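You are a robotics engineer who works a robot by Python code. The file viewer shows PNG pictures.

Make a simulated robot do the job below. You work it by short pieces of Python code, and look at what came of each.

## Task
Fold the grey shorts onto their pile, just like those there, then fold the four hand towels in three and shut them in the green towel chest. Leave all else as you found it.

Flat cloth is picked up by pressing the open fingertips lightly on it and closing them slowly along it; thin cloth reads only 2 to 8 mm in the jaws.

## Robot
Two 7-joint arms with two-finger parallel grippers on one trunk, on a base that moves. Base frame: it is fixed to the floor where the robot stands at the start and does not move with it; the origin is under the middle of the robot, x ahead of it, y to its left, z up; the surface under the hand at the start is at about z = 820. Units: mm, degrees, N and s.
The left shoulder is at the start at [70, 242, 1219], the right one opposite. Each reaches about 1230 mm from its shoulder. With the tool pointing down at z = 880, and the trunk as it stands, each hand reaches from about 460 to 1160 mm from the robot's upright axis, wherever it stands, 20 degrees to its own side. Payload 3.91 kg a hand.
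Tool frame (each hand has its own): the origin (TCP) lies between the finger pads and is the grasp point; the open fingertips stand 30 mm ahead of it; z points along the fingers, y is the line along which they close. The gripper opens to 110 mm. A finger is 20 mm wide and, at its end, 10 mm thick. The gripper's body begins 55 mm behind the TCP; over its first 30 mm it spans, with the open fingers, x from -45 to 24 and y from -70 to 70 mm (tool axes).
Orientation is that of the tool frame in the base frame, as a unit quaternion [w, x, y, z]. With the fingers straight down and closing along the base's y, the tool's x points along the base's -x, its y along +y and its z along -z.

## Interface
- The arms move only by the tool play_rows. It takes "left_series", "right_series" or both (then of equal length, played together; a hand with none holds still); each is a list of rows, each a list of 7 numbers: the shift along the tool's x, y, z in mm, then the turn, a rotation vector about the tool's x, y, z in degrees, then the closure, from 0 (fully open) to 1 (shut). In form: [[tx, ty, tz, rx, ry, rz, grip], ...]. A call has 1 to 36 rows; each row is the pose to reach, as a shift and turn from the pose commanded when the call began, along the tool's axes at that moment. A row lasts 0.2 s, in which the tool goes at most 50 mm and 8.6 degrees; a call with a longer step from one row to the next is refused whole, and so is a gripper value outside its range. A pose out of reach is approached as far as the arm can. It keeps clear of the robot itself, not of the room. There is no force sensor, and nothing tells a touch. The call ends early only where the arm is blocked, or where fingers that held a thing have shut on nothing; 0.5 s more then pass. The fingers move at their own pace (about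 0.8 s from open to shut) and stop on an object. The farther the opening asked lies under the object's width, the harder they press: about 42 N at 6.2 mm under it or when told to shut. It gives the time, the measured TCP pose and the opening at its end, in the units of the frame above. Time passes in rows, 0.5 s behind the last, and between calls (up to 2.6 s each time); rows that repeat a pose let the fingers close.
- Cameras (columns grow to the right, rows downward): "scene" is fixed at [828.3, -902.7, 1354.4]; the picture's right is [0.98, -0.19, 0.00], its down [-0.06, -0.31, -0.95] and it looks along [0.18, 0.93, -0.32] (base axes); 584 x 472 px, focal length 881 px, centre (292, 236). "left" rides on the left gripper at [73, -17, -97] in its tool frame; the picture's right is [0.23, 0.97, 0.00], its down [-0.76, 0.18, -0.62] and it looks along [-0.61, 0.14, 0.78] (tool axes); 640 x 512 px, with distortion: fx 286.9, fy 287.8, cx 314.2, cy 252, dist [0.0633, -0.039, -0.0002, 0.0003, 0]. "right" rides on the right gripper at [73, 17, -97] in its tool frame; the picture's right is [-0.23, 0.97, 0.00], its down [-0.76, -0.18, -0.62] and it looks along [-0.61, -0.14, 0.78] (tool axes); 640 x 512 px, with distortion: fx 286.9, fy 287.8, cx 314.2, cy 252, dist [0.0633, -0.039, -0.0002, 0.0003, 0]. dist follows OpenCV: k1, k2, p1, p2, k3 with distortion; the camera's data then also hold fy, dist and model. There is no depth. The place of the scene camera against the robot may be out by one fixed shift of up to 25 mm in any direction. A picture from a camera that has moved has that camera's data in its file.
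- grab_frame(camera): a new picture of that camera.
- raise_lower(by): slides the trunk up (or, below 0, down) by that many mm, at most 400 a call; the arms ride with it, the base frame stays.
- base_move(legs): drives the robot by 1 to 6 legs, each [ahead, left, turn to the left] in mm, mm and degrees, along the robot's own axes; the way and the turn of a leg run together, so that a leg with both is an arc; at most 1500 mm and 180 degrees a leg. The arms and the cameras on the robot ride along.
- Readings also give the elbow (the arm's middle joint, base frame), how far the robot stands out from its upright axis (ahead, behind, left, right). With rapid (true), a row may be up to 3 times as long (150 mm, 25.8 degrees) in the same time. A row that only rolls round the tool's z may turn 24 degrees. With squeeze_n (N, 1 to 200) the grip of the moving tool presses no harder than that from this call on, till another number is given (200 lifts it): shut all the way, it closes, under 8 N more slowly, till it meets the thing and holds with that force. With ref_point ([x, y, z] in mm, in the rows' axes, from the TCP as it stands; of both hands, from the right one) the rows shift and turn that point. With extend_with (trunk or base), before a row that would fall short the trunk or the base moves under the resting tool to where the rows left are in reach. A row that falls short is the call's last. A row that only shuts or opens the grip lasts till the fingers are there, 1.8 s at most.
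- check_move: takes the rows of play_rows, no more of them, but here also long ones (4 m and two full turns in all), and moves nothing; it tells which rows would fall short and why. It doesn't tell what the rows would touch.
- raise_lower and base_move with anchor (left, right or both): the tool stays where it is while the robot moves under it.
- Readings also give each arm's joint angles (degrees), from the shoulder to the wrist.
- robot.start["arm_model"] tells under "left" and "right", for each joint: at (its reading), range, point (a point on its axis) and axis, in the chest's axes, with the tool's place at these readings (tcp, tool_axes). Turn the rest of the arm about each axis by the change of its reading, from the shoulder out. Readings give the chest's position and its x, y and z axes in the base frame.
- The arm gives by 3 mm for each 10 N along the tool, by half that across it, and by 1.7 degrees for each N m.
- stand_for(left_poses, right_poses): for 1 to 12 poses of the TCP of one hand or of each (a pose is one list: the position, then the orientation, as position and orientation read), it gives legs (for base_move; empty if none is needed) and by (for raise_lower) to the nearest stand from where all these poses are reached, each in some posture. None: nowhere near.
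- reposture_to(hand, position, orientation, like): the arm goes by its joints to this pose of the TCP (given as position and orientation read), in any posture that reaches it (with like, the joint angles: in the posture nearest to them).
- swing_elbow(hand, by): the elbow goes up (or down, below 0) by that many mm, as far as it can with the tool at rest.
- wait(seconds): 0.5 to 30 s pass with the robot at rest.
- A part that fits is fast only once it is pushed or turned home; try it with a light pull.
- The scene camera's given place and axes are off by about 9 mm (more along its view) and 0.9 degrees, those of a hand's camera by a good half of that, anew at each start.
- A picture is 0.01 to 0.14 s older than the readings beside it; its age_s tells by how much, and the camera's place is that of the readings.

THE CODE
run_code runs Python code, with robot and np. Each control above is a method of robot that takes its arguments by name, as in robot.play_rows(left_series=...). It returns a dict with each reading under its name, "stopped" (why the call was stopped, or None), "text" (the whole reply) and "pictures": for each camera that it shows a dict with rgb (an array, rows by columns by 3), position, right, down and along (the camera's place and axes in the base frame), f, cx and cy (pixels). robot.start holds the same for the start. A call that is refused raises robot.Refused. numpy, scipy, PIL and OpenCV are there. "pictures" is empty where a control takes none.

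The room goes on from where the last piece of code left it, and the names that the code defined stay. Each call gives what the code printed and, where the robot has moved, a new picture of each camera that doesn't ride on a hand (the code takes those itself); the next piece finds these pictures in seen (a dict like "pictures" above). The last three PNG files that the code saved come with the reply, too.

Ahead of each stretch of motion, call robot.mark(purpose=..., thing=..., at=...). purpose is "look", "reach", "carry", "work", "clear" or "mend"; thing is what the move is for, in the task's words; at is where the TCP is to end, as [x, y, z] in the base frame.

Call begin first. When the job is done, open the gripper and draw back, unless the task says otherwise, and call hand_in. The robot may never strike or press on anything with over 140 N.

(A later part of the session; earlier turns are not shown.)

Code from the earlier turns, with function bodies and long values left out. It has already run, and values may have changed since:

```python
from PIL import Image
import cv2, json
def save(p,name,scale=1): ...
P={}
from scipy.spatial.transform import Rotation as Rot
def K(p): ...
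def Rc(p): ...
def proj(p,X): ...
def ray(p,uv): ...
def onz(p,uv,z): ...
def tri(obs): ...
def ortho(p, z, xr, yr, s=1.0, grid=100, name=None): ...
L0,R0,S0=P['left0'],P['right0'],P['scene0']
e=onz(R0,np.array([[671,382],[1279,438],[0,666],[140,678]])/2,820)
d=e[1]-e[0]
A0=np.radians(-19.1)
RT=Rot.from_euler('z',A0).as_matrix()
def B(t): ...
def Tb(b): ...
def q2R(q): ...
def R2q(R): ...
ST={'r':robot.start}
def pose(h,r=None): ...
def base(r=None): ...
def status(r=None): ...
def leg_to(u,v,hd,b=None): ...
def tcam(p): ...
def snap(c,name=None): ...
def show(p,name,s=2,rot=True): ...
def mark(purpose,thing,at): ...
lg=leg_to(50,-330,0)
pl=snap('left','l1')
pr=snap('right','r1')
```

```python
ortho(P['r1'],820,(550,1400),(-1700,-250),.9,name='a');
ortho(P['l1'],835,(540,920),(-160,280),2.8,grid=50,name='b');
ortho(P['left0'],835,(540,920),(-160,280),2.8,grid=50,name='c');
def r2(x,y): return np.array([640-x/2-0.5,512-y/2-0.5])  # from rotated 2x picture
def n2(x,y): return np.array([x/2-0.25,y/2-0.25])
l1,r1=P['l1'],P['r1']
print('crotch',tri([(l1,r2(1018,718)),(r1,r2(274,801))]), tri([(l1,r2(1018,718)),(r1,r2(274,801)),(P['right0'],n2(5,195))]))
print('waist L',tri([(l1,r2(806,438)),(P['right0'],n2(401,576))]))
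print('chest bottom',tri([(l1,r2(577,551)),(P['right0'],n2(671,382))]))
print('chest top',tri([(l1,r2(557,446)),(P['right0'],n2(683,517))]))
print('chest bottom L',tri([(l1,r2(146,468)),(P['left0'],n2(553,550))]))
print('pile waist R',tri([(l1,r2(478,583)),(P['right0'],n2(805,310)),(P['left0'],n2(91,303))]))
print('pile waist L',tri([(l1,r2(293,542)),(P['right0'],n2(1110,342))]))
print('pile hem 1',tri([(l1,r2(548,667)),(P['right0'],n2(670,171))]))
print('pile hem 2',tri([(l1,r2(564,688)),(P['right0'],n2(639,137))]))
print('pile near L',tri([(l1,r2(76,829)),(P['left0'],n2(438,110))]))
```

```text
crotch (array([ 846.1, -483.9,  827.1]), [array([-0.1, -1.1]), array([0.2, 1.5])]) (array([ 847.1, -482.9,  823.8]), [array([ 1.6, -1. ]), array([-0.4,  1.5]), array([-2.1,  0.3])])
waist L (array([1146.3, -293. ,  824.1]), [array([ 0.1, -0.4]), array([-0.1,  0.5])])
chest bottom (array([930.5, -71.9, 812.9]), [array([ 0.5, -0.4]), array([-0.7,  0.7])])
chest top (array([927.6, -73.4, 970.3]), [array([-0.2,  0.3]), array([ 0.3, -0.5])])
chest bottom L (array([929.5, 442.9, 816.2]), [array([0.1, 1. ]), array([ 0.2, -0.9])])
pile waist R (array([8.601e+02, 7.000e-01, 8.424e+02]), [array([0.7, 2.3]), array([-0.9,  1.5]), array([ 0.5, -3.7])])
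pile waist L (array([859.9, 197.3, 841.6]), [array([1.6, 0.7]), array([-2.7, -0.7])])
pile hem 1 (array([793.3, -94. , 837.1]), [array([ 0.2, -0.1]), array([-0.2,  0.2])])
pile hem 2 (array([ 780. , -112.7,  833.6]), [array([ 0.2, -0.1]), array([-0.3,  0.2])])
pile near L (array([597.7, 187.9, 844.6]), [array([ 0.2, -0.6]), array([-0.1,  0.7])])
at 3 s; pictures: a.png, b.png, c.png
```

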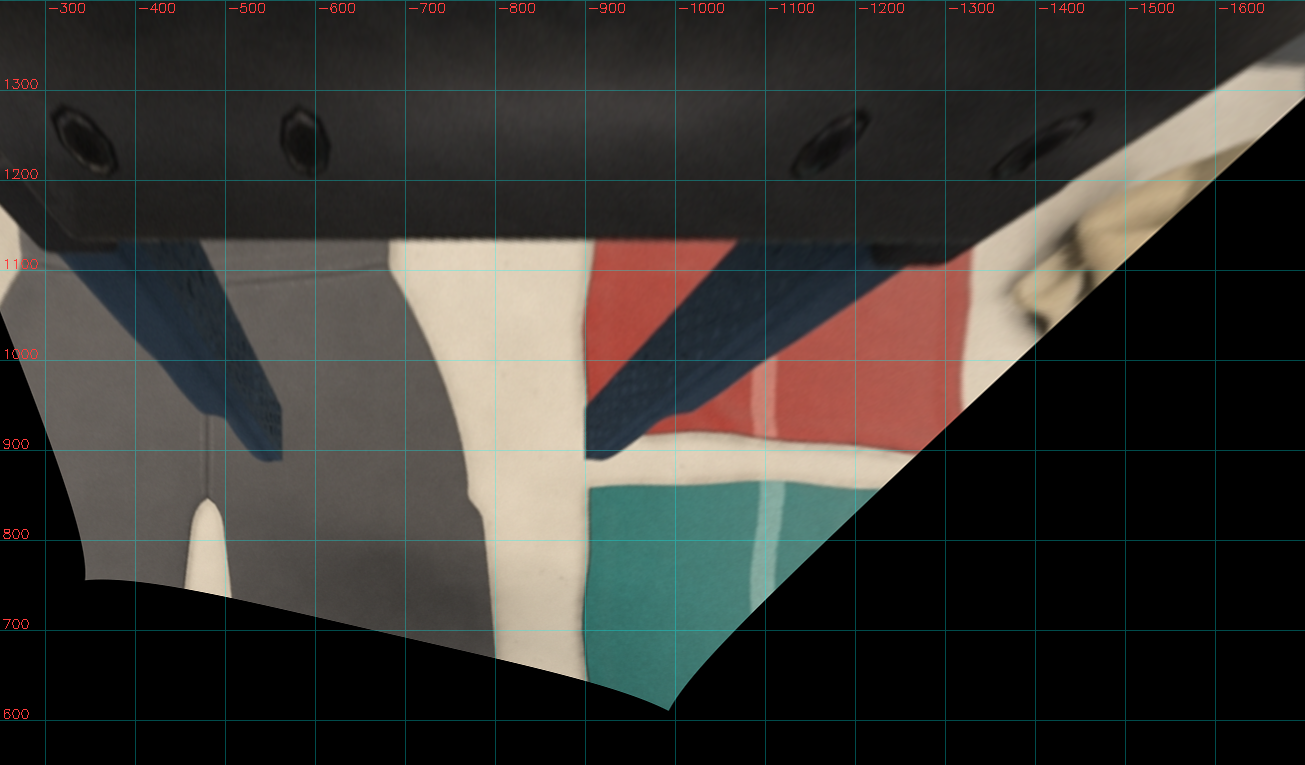

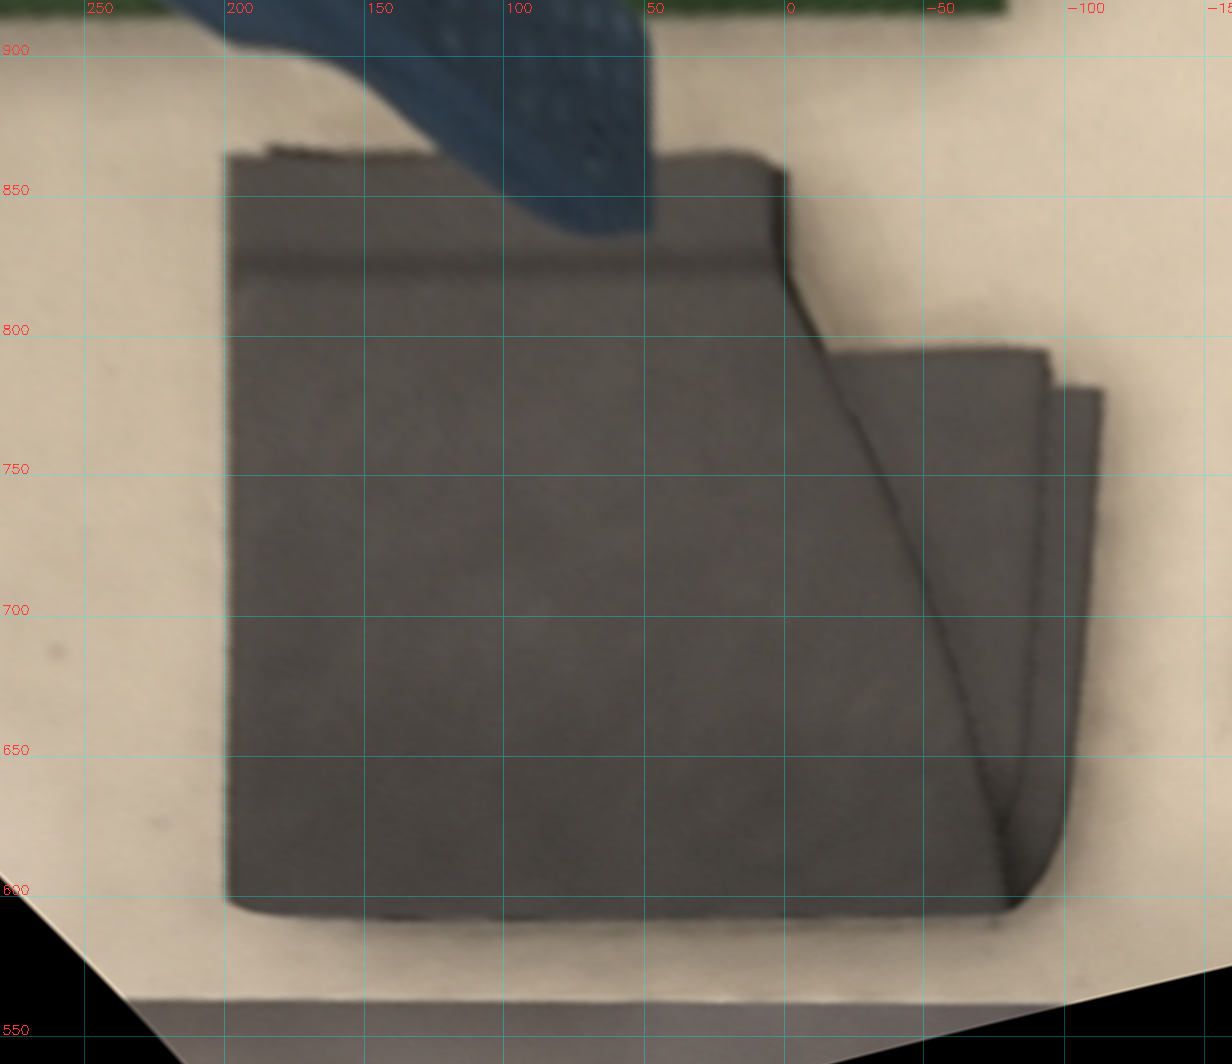

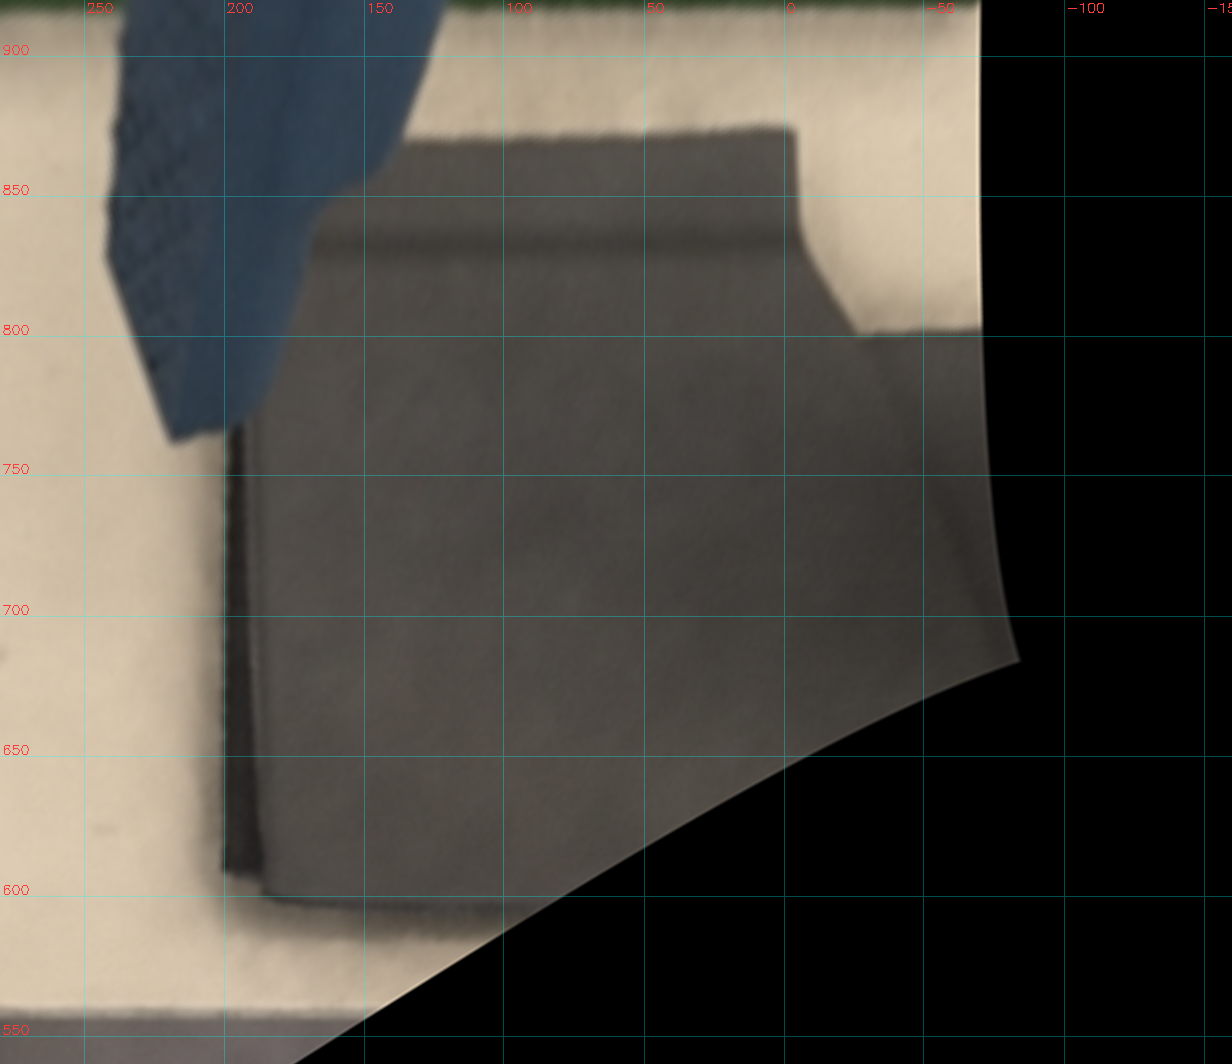

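```python
from scipy.spatial.transform import Slerp
D=np.diag([-1.,1,-1])
def Rx(a): return Rot.from_euler('x',a,degrees=True).as_matrix()
def Ry(a): return Rot.from_euler('y',a,degrees=True).as_matrix()
def Rz(a): return Rot.from_euler('z',a,degrees=True).as_matrix()
CMD={};G={'left':0.,'right':0.}
def sync(hs=('left','right')):
    for h in hs: CMD[h]=pose(h)
sync()
def gr(mm): return float(np.clip(1-mm/110,0,1))
def torows(h,poses,c=None):
    p0,R0_=c or CMD[h]
    return [[float(x) for x in list(R0_.T@(np.array(p)-p0))+list(Rot.from_matrix(R0_.T@R).as_rotvec(degrees=True))+[g]] for p,R,g in poses]
def tip(t,R,g): # pose from the fingertip point
    return (np.array(t,float)-30*R[:,2],R,g)
def virt(poses,vb,dz=0):
    b=base(); M=Rz(b[2]-vb[2])
    return [(M@(np.array(p)-[vb[0],vb[1],dz])+[b[0],b[1],0],M@R,g) for p,R,g in poses]
def check(L=None,Rr=None,vb=None,dz=0):
    kw={}
    if L is not None: kw['left_series']=torows('left',virt(L,vb,dz) if vb is not None else L)
    if Rr is not None: kw['right_series']=torows('right',virt(Rr,vb,dz) if vb is not None else Rr)
    try: return robot.check_move(**kw)['text']
    except robot.Refused as e: return 'REFUSED '+str(e)
def foldpath(u,v0,vc,n,tilt0=0,tilt1=45,zend=15,z0=820,k=0.9):
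    r=v0-vc; out=[]
    for s in np.linspace(0,1,n):
        a=np.pi*s; rr=1-(1-k)*np.sin(a)
        t=[u,vc+r*rr*np.cos(a),z0+abs(r)*rr*np.sin(a)+zend*s]
        out.append(tip(t,Rx(np.sign(r)*(tilt0+(tilt1-tilt0)*s))@D,1))
    return out
near=foldpath(680,-200,-484,9); far=foldpath(1122,-325,-484,9)
print(near[-1])
up=lambda w,d=80:(w[0]+[0,0,d],w[1],w[2])
for vb in [(150,-500,0),(200,-500,0),(200,-600,0),(200,-600,15),(150,-700,20)]:
    print(vb,'L near',check([up(near[0])]+near,[up(far[0])]+far,vb))
for vb in [(200,-500,0),(200,-600,0),(200,-400,-15),(230,-300,-25)]:
    print(vb,'L far',check([up(far[0])]+far,[up(near[0])]+near,vb))
```

```text
(array([ 680.        , -789.21320344,  856.21320344]), array([[-1.        ,  0.        ,  0.        ],
       [ 0.        ,  0.70710678,  0.70710678],
       [ 0.        ,  0.70710678, -0.70710678]]), 1)
(150, -500, 0) L near left hand would fall short: row 10 (row 10: the arm would meet the other arm; short by 70.0 mm and 4.0 degrees; another posture of the arm reaches the last pose; with extend_with the robot looks for a place from which the rows are in reach)
(200, -500, 0) L near every row is in reach
(200, -600, 0) L near every row is in reach
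(200, -600, 15) L near left hand would fall short: row 10 (row 10: the arm would meet the robot's body; short by 9.0 mm and 0.0 degrees; the last pose is in reach with the trunk moved by -50.0 mm; with extend_with the robot looks for a place from which the rows are in reach)
(150, -700, 20) L near every row is in reach
(200, -500, 0) L far every row is in reach
(200, -600, 0) L far every row is in reach
(200, -400, -15) L far every row is in reach
(230, -300, -25) L far every row is in reach
at 3 s; pictures: scene
```

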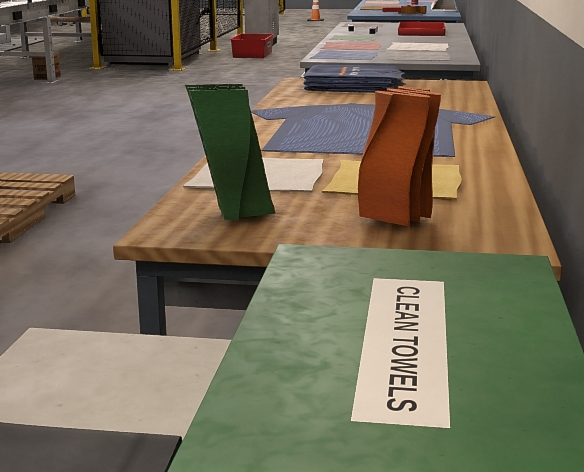

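```python
def ang(Ra,Rb): return np.degrees(Rot.from_matrix(Ra.T@Rb).magnitude())
def cost(path,v,w): return np.array([max(np.linalg.norm(np.array(b[0])-a[0])/v,ang(a[1],b[1])/w,1e-3) for a,b in zip(path[:-1],path[1:])])
def ease(n,e=1.5):
    # share of the way at the end of each of n rows, soft start and stop
    t=(np.arange(n)+.5); sp=np.minimum(1,np.minimum(t,n-t)/e) if e>0 else np.ones(n)
    return np.cumsum(sp)/sp.sum(), sp.sum()
def at(path,c,s):
    cc=np.concatenate([[0],np.cumsum(c)]); x=s*cc[-1]; i=min(np.searchsorted(cc,x,side='right')-1,len(c)-1); f=min(1,(x-cc[i])/c[i])
    a,b=path[i],path[i+1]
    R=a[1]@Rot.from_rotvec(Rot.from_matrix(a[1].T@b[1]).as_rotvec()*f).as_matrix()
    return (np.array(a[0])*(1-f)+np.array(b[0])*f,R,a[2]*(1-f)+b[2]*f)
def cur(h): return (CMD[h][0],CMD[h][1],G[h])
def plan(L=None,Rr=None,v=45,w=8,e=1.5,nmin=1,start=None,lock=False):
    paths={h:[start[h] if start else cur(h)]+list(x) for h,x in (('left',L),('right',Rr)) if x is not None}
    cs={h:cost(p,v,w) for h,p in paths.items()}
    if lock and len(cs)==2:
        m=np.maximum(cs['left'],cs['right']); cs={'left':m,'right':m}
    T=max(c.sum() for c in cs.values()); n=max(nmin,int(np.ceil(T)))
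    while ease(n,e)[1]<T: n+=1
    ss=ease(n,e)[0]
    return {h:[at(paths[h],cs[h],s) for s in ss] for h in paths}
def chain(*segs):
    # segs: dicts of keyword arguments for plan; hands named in any segment hold still in the others
    hs=[h for h,k in (('left','L'),('right','Rr')) if any(s.get(k) is not None for s in segs)]
    out={h:[] for h in hs}; st={h:cur(h) for h in hs}
    for s in segs:
        pl=plan(start=st,**s); n=len(next(iter(pl.values())))
        for h in hs:
            out[h]+=pl.get(h,[st[h]]*n); st[h]=out[h][-1]
    return out
def play(pl,quiet=False,**kw):
    n=len(next(iter(pl.values()))); i=0
    k=int(np.ceil(n/36)); m=int(np.ceil(n/k))
    while i<n:
        a={h+'_series':torows(h,x[i:i+m]) for h,x in pl.items()}
        r=robot.play_rows(**a,**kw); ST['r']=r
        for h,x in pl.items():
            last=x[i:i+m][-1]; CMD[h]=(np.array(last[0]),last[1]); G[h]=last[2]
        bad=r['stopped'] or 'short' in r['text'] or any(np.linalg.norm(pose(h)[0]-CMD[h][0])>15 for h in pl)
        if bad:
            print('!!',r['text']); sync(list(pl)); status(); raise RuntimeError('stopped')
        i+=m
    if not quiet: status()
    return r
def chk(pl,vb=None,step=1):
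    f=lambda x: None if x is None else x[::-1][::step][::-1]
    return check(f(pl.get('left')),f(pl.get('right')),vb)
def drive(u,v,hd,**kw):
    b0=base(); r=robot.base_move(legs=[leg_to(u,v,hd)],**kw); ST['r']=r; sync(); status()
    if r['stopped']: print(r['text'])
    return r
vb=(180,-420,-10)
near=foldpath(680,-215,-484,9); far=foldpath(1122,-340,-484,9)
t=check([up(far[0])]+far,[up(near[0])]+near,vb); print(t)
if t.startswith('every'):
    mark('reach','grey shorts',[1122,-320,930])
    drive(*vb)
    pl=snap('left','l2'); pr=snap('right','r2')
    ortho(pl,822,(550,1400),(-1000,300),.9,name='a');ortho(pr,822,(550,1400),(-1900,-400),.9,name='b');show(pr,'c')
```

```text
every row is in reach
t 5.1 stopped None base [ 180.6 -421.7  -10.2] trunk [-664.0, 276.0]
  left [ 822.4 -416.9 1209.6] z [ 0. -0. -1.] y [ 0.17  0.99 -0.  ] open 110.0 elbow [ 749.   77. 1329.] q [104.9, 43.8, -85.4, 119.2, -73.6, 97.3, -102.9]
  right [ 835.7 -913.5 1105.4] z [-0. -0. -1.] y [ 0.17  0.98 -0.  ] open 110.0 elbow [  406. -1177.  1236.] q [92.7, 62.5, -84.1, 109.0, -86.5, 97.2, -133.3]
at 5 s; pictures: scene, a.png, b.png, c.png
```

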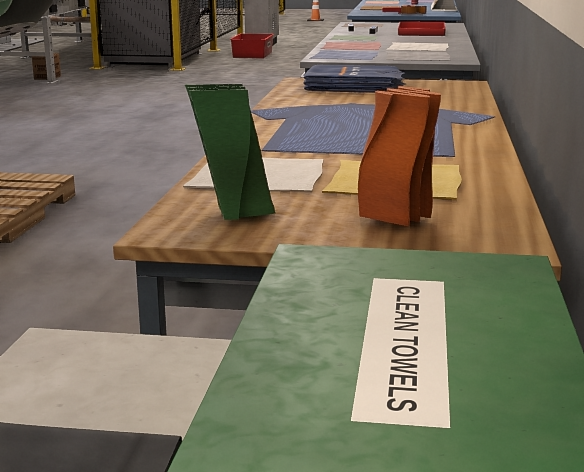

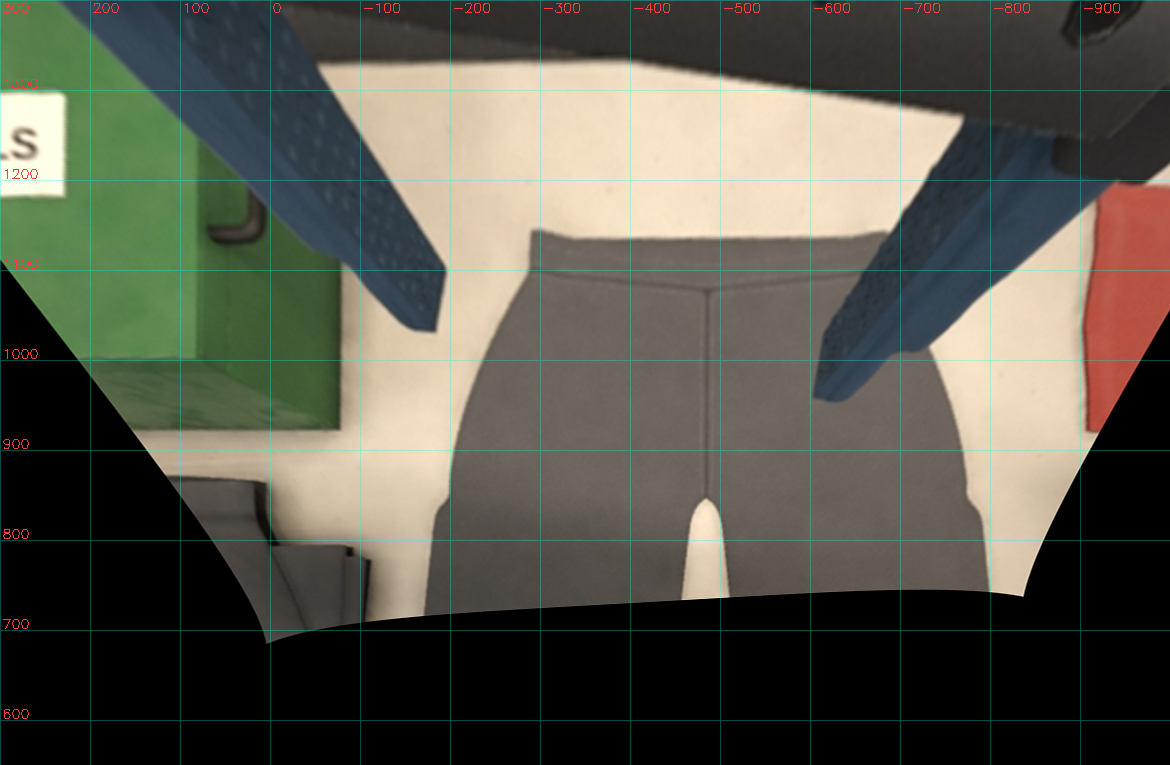

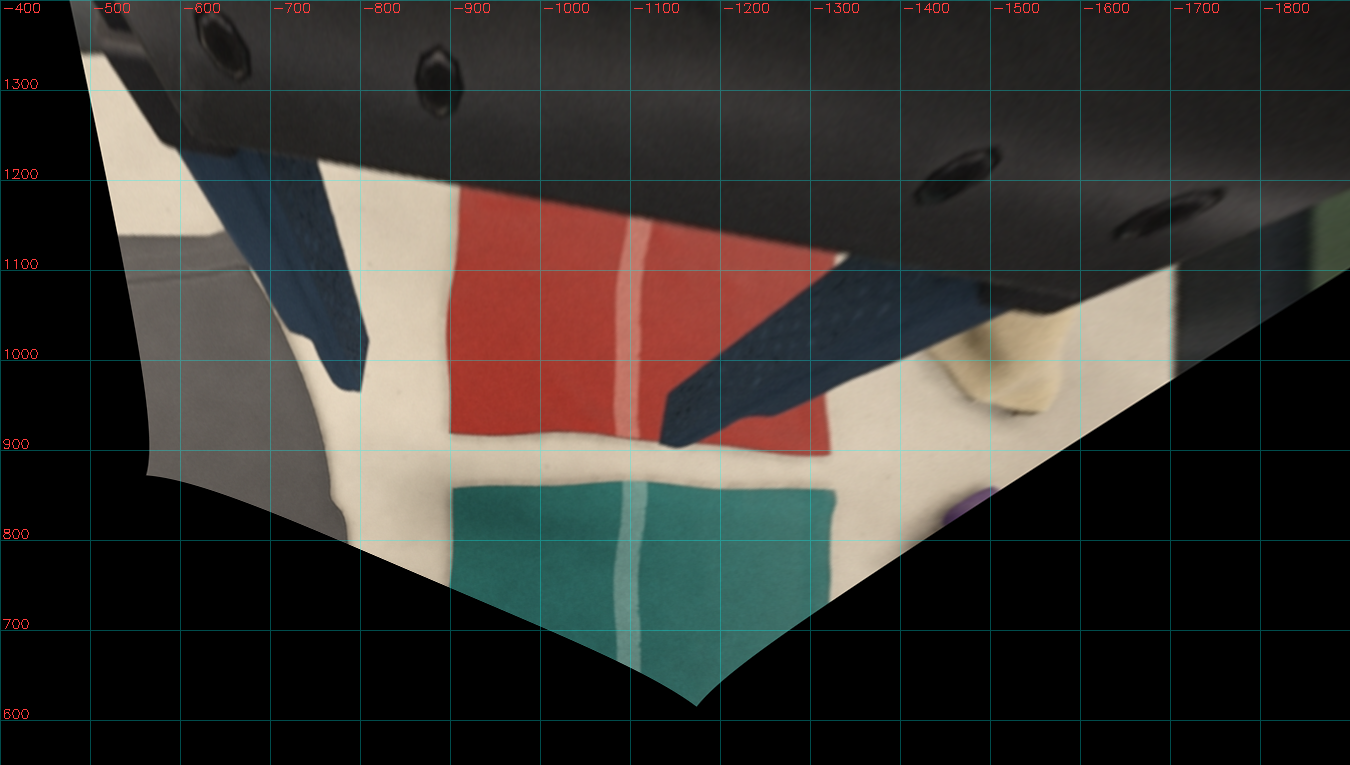

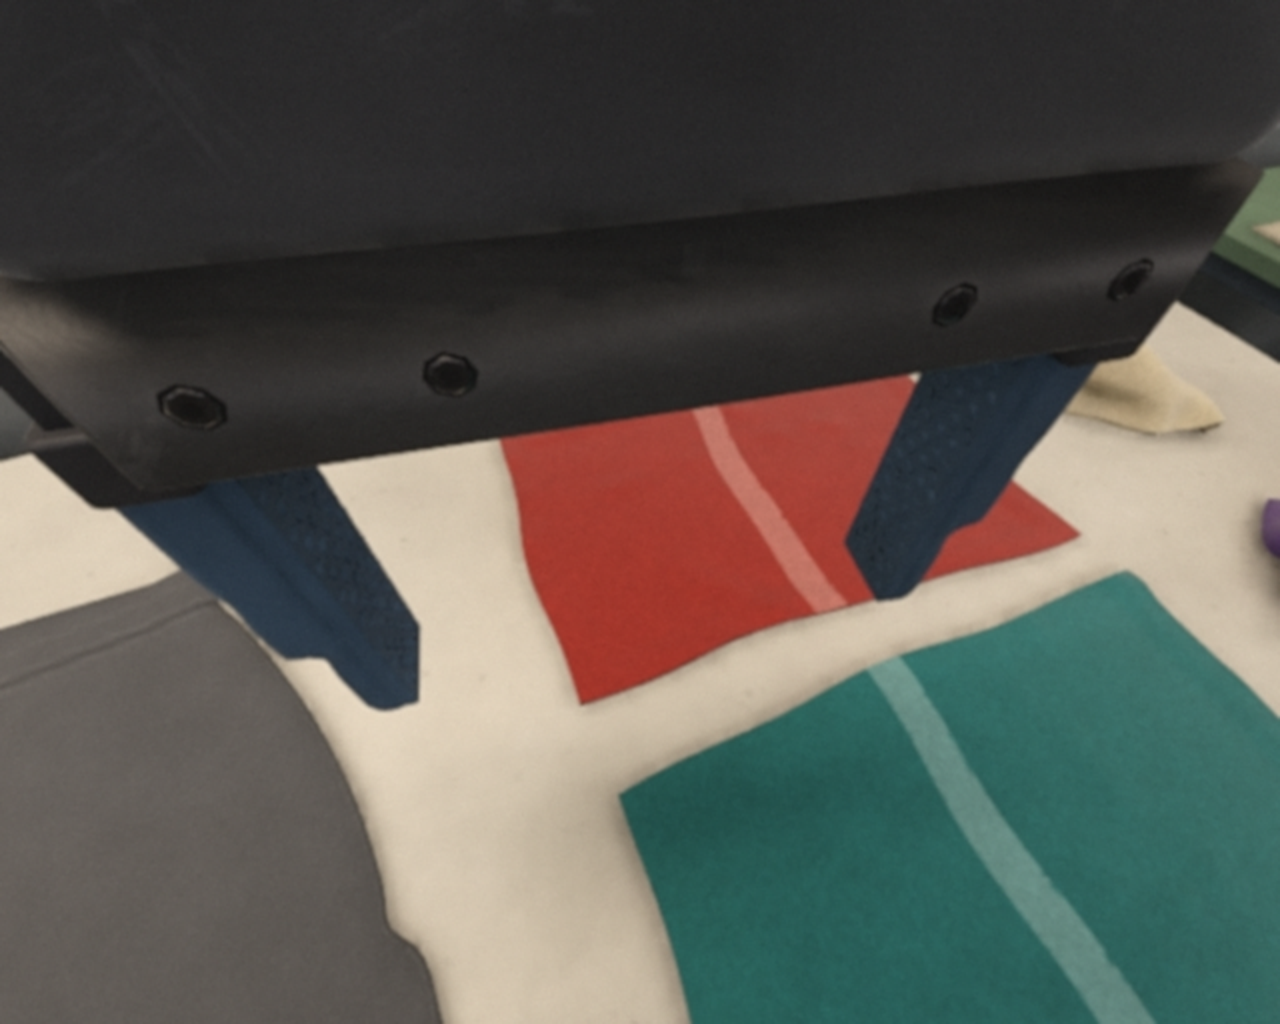

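```python
show(P['l2'],'c')
g=gr(46)
pl=plan(L=[tip([1100,-322,1000],D,g),tip([1120,-320,875],D,g)],Rr=[tip([690,-330,960],D,g),tip([684,-196,875],D,g)])
t=chk(pl);print(t)
if t.startswith('every'):
    mark('reach','grey shorts',[1120,-320,850])
    play(pl)
    a=snap('left','l3'); b=snap('right','r3')
    show(a,'a');show(b,'b')
```

```text
every row is in reach
t 10.0 stopped None base [ 180.3 -421.4  -10.1] trunk [-664.0, 276.0]
  left [1119.7 -319.2  905.5] z [-0.  0. -1.] y [-0.  1.  0.] open 46.0 elbow [ 776.   47. 1182.] q [85.2, 40.2, -94.9, 82.3, -93.2, 81.3, -127.5]
  right [ 683.8 -195.5  905.3] z [ 0.  0. -1.] y [0. 1. 0.] open 46.0 elbow [ 742. -692. 1130.] q [80.5, -3.8, -96.2, 107.8, -101.4, 87.6, -77.6]
at 10 s; pictures: scene, c.png, a.png, b.png
```

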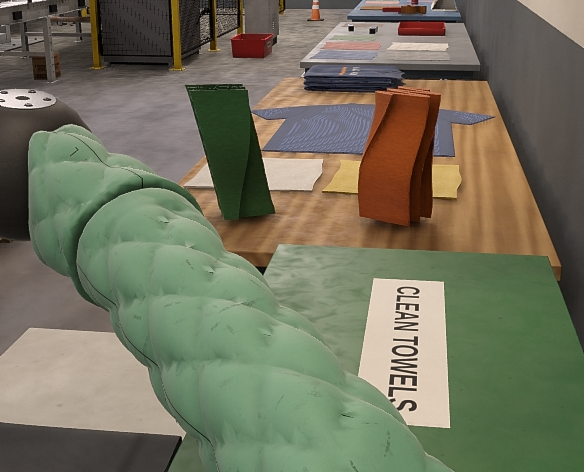

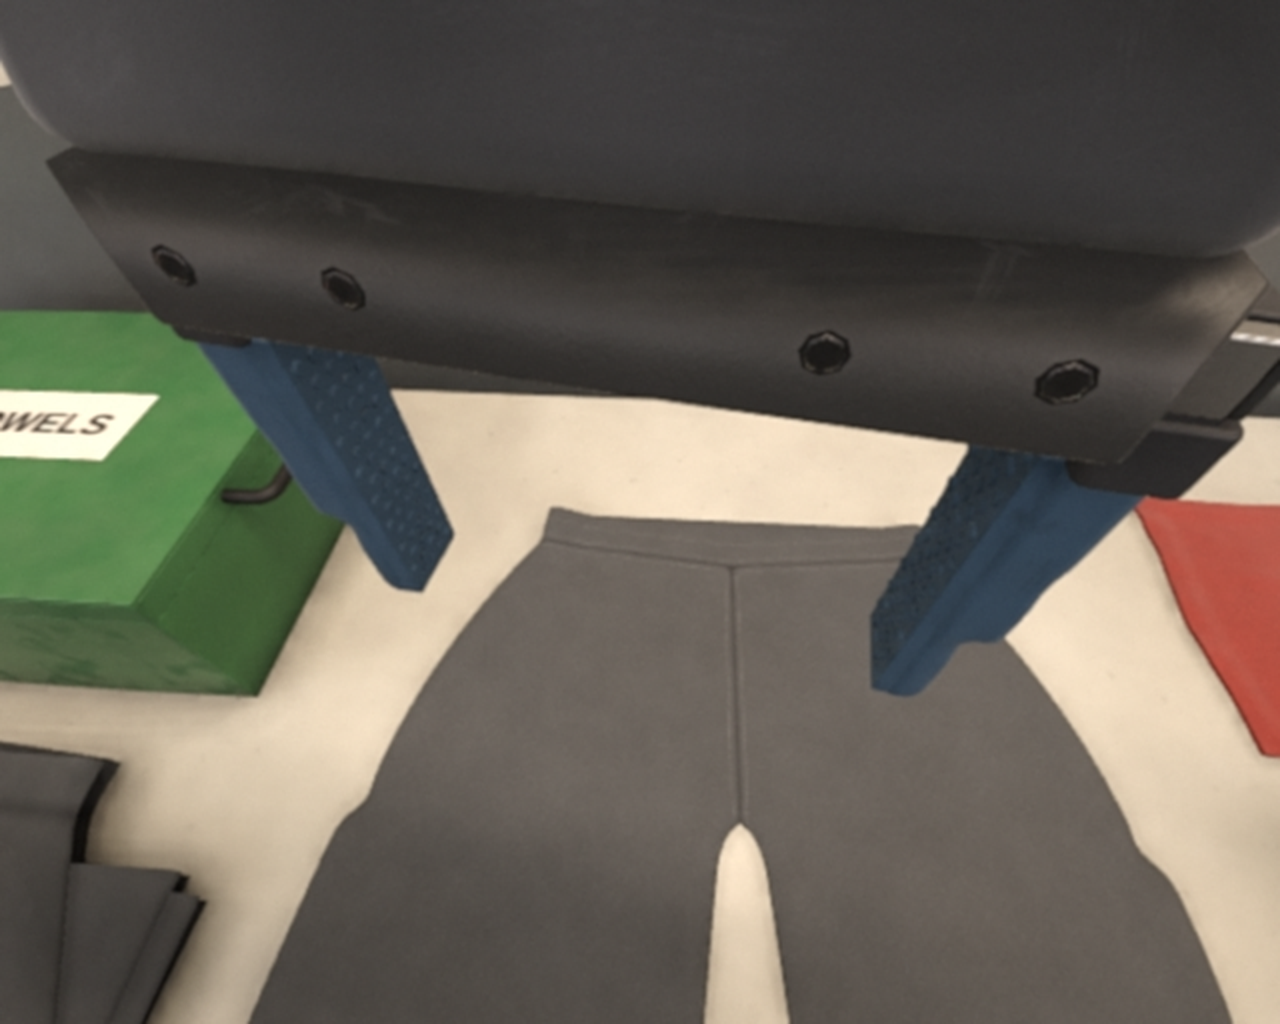

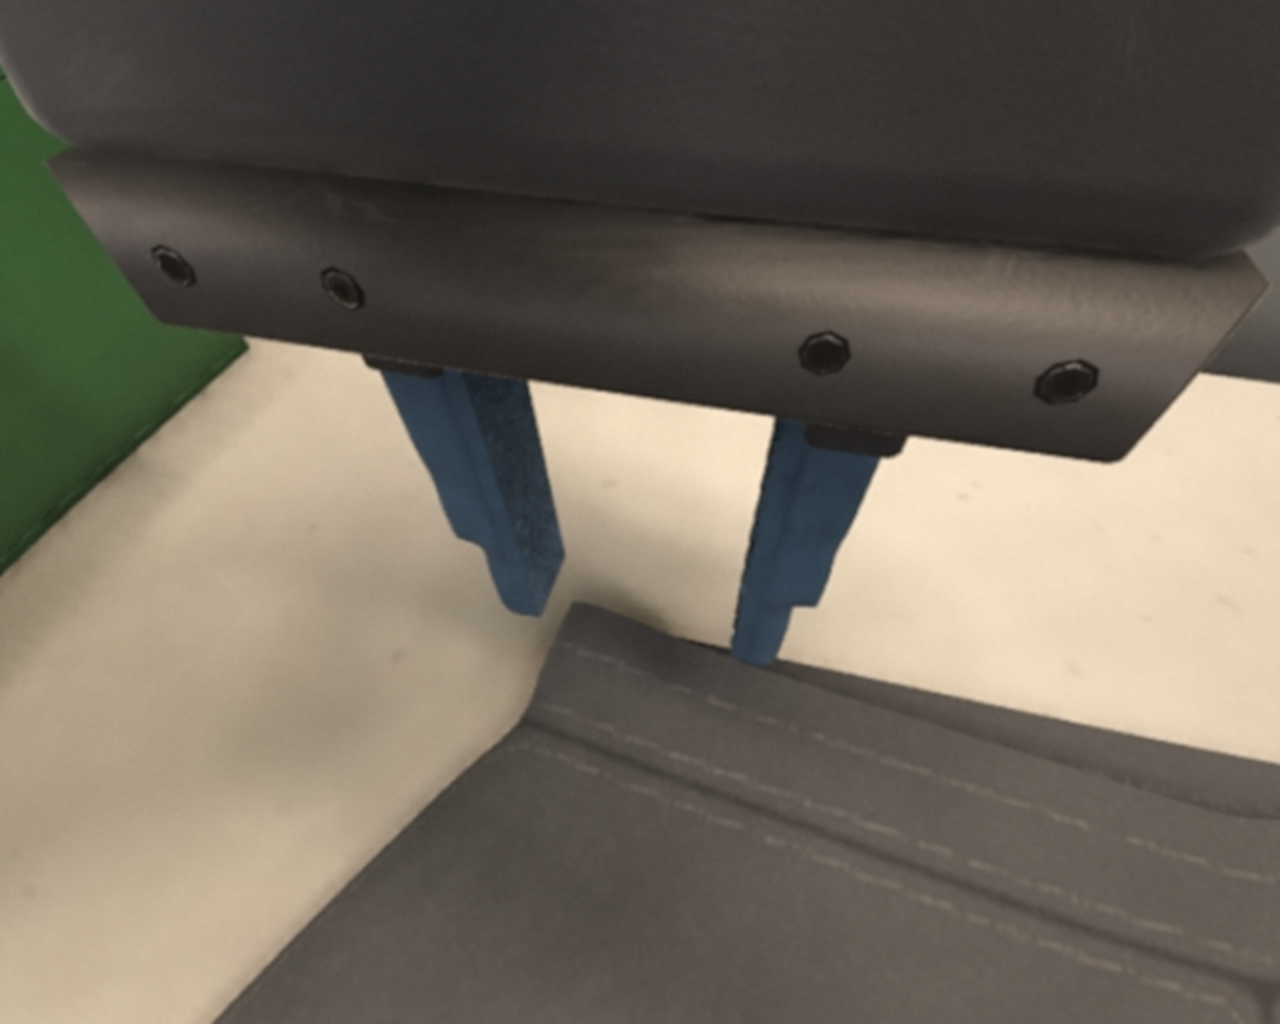

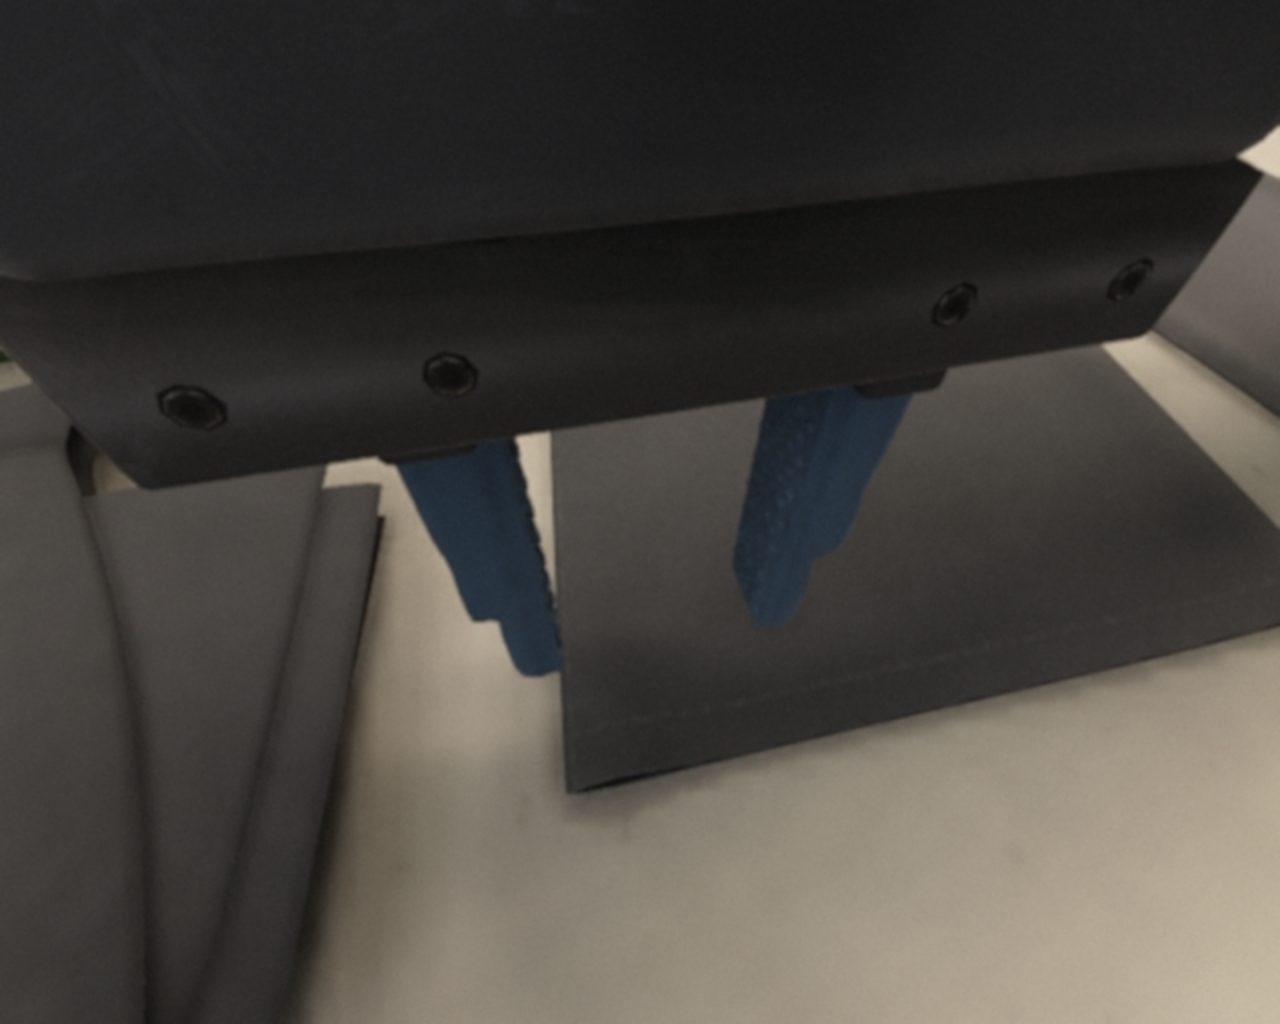

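```python
def tor2(uv): uv=np.atleast_2d(uv); return np.round(np.stack([(640-0.5-uv[:,0])*2,(512-0.5-uv[:,1])*2],1))
for h,k in (('left','l3'),('right','r3')):
    p,R=pose(h)
    for op in (46,110):
        pts=[p+R@[x,y*op/2,30] for y in (1,-1) for x in (10,-10)]
        print(h,op,tor2(proj(P[k],pts)).tolist())
l2,l3,r3=P['l2'],P['l3'],P['r3']
print('waist corner',tri([(l2,r2(552,508)),(l3,r2(574,603)),(l1,r2(806,438))]))
print('band corner',tri([(l2,r2(545,541)),(l3,r2(522,720))]))
print('hem corner',tri([(l1,r2(584,869)),(r3,r2(567,793))]))
print('crotch',tri([(l1,r2(1018,718)),(l2,r2(740,822))]))
ortho(l3,823,(1020,1200),(-450,-230),5,grid=20,name='a');ortho(r3,823,(600,780),(-320,-60),5,grid=20,name='b');
```

```text
left 46 [[552.0, 621.0], [577.0, 556.0], [736.0, 660.0], [746.0, 589.0]]
left 110 [[432.0, 596.0], [466.0, 535.0], [877.0, 691.0], [875.0, 615.0]]
right 46 [[563.0, 664.0], [553.0, 593.0], [746.0, 624.0], [722.0, 559.0]]
right 110 [[423.0, 695.0], [424.0, 619.0], [865.0, 599.0], [832.0, 538.0]]
waist corner (array([1136.4, -291.5,  833.8]), [array([1.2, 0.9]), array([-4.1, -3.1]), array([ 0.2, -0.1])])
band corner (array([1100. , -286.7,  822.3]), [array([2.1, 0.6]), array([-6.8, -2.9])])
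hem corner (array([ 663.2, -165.3,  807.6]), [array([0.4, 0.3]), array([-1.2, -0.2])])
crotch (array([ 846.5, -482.8,  829.6]), [array([-0.1, -0.1]), array([0.1, 0.2])])
at 10 s; pictures: a.png, b.png
```

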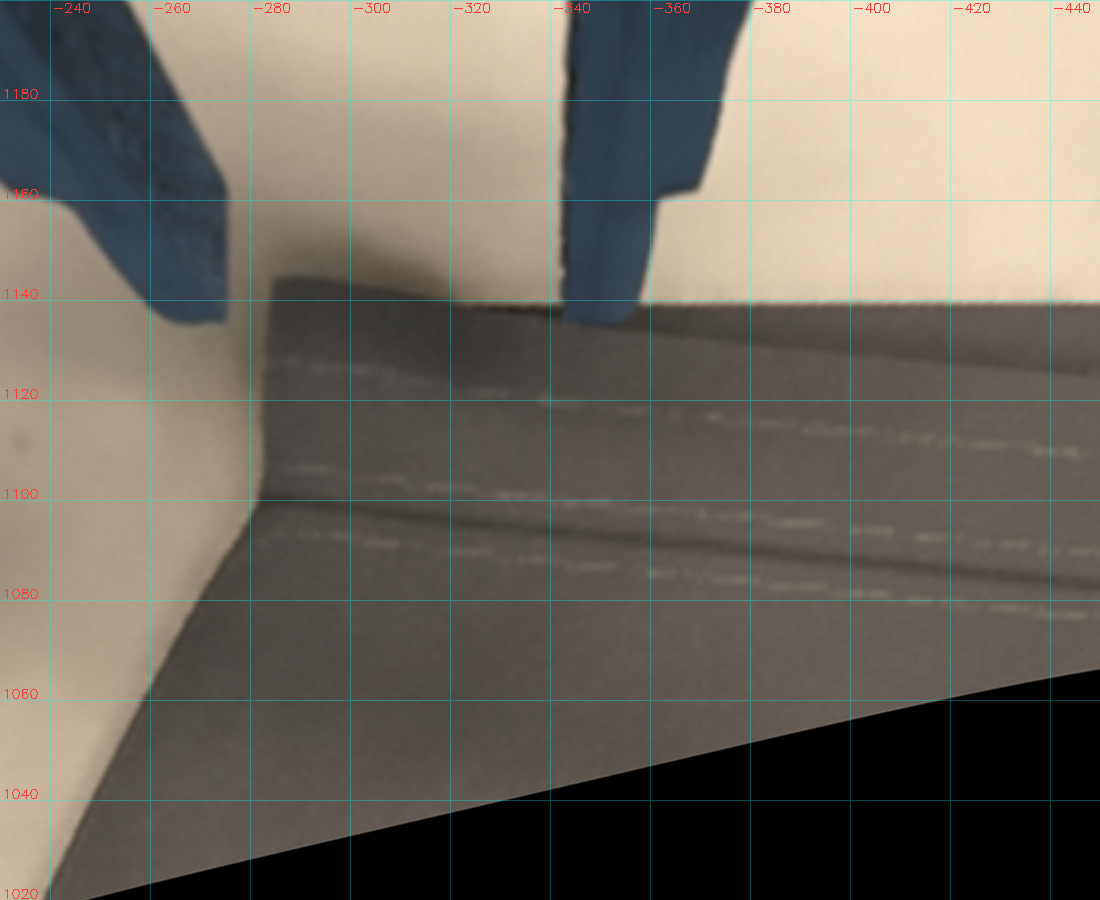

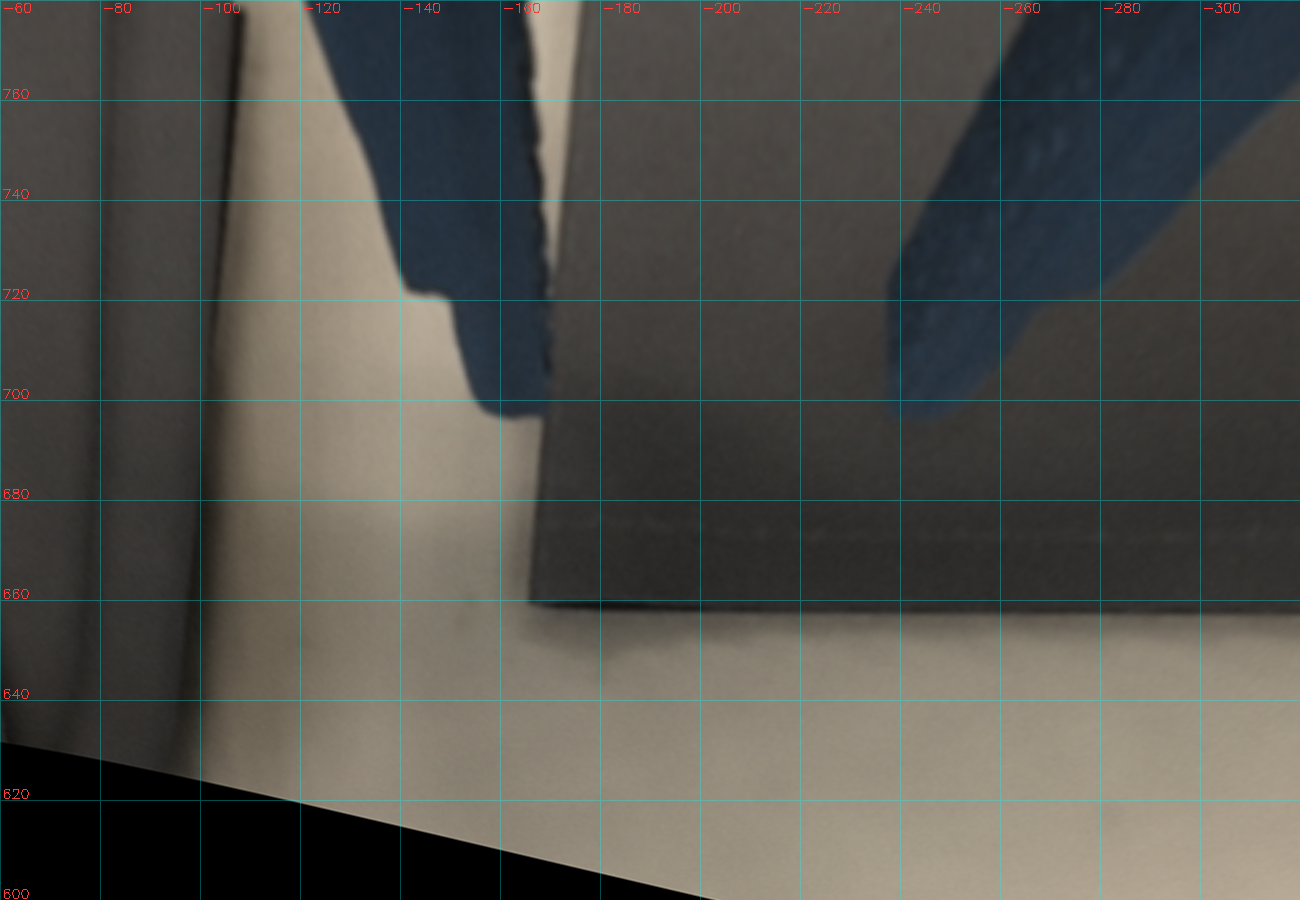

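```python
g=gr(46)
pl=chain(dict(L=[tip([1118,-309,830],D,g)],Rr=[tip([684,-189,830],D,g)],v=25),dict(L=[tip([1118,-309,819],D,g)],Rr=[tip([684,-189,819],D,g)],v=6,e=0))
mark('reach','grey shorts',[1118,-309,849])
play(pl)
a=snap('left','l4'); b=snap('right','r4')
show(a,'a');show(b,'b')
```

```text
t 11.7 stopped None base [ 180.3 -421.4  -10.1] trunk [-664.0, 276.0]
  left [1117.7 -308.7  853.6] z [ 0.   -0.01 -1.  ] y [ 0.    1.   -0.01] open 46.0 elbow [ 773.   48. 1157.] q [81.8, 40.3, -95.5, 80.9, -95.0, 77.8, -128.6]
  right [ 684.  -188.9  852. ] z [ 0. -0. -1.] y [ 0.  1. -0.] open 45.9 elbow [ 737. -683. 1103.] q [77.8, -4.6, -100.0, 105.2, -104.8, 84.9, -78.5]
at 12 s; pictures: scene, a.png, b.png
```

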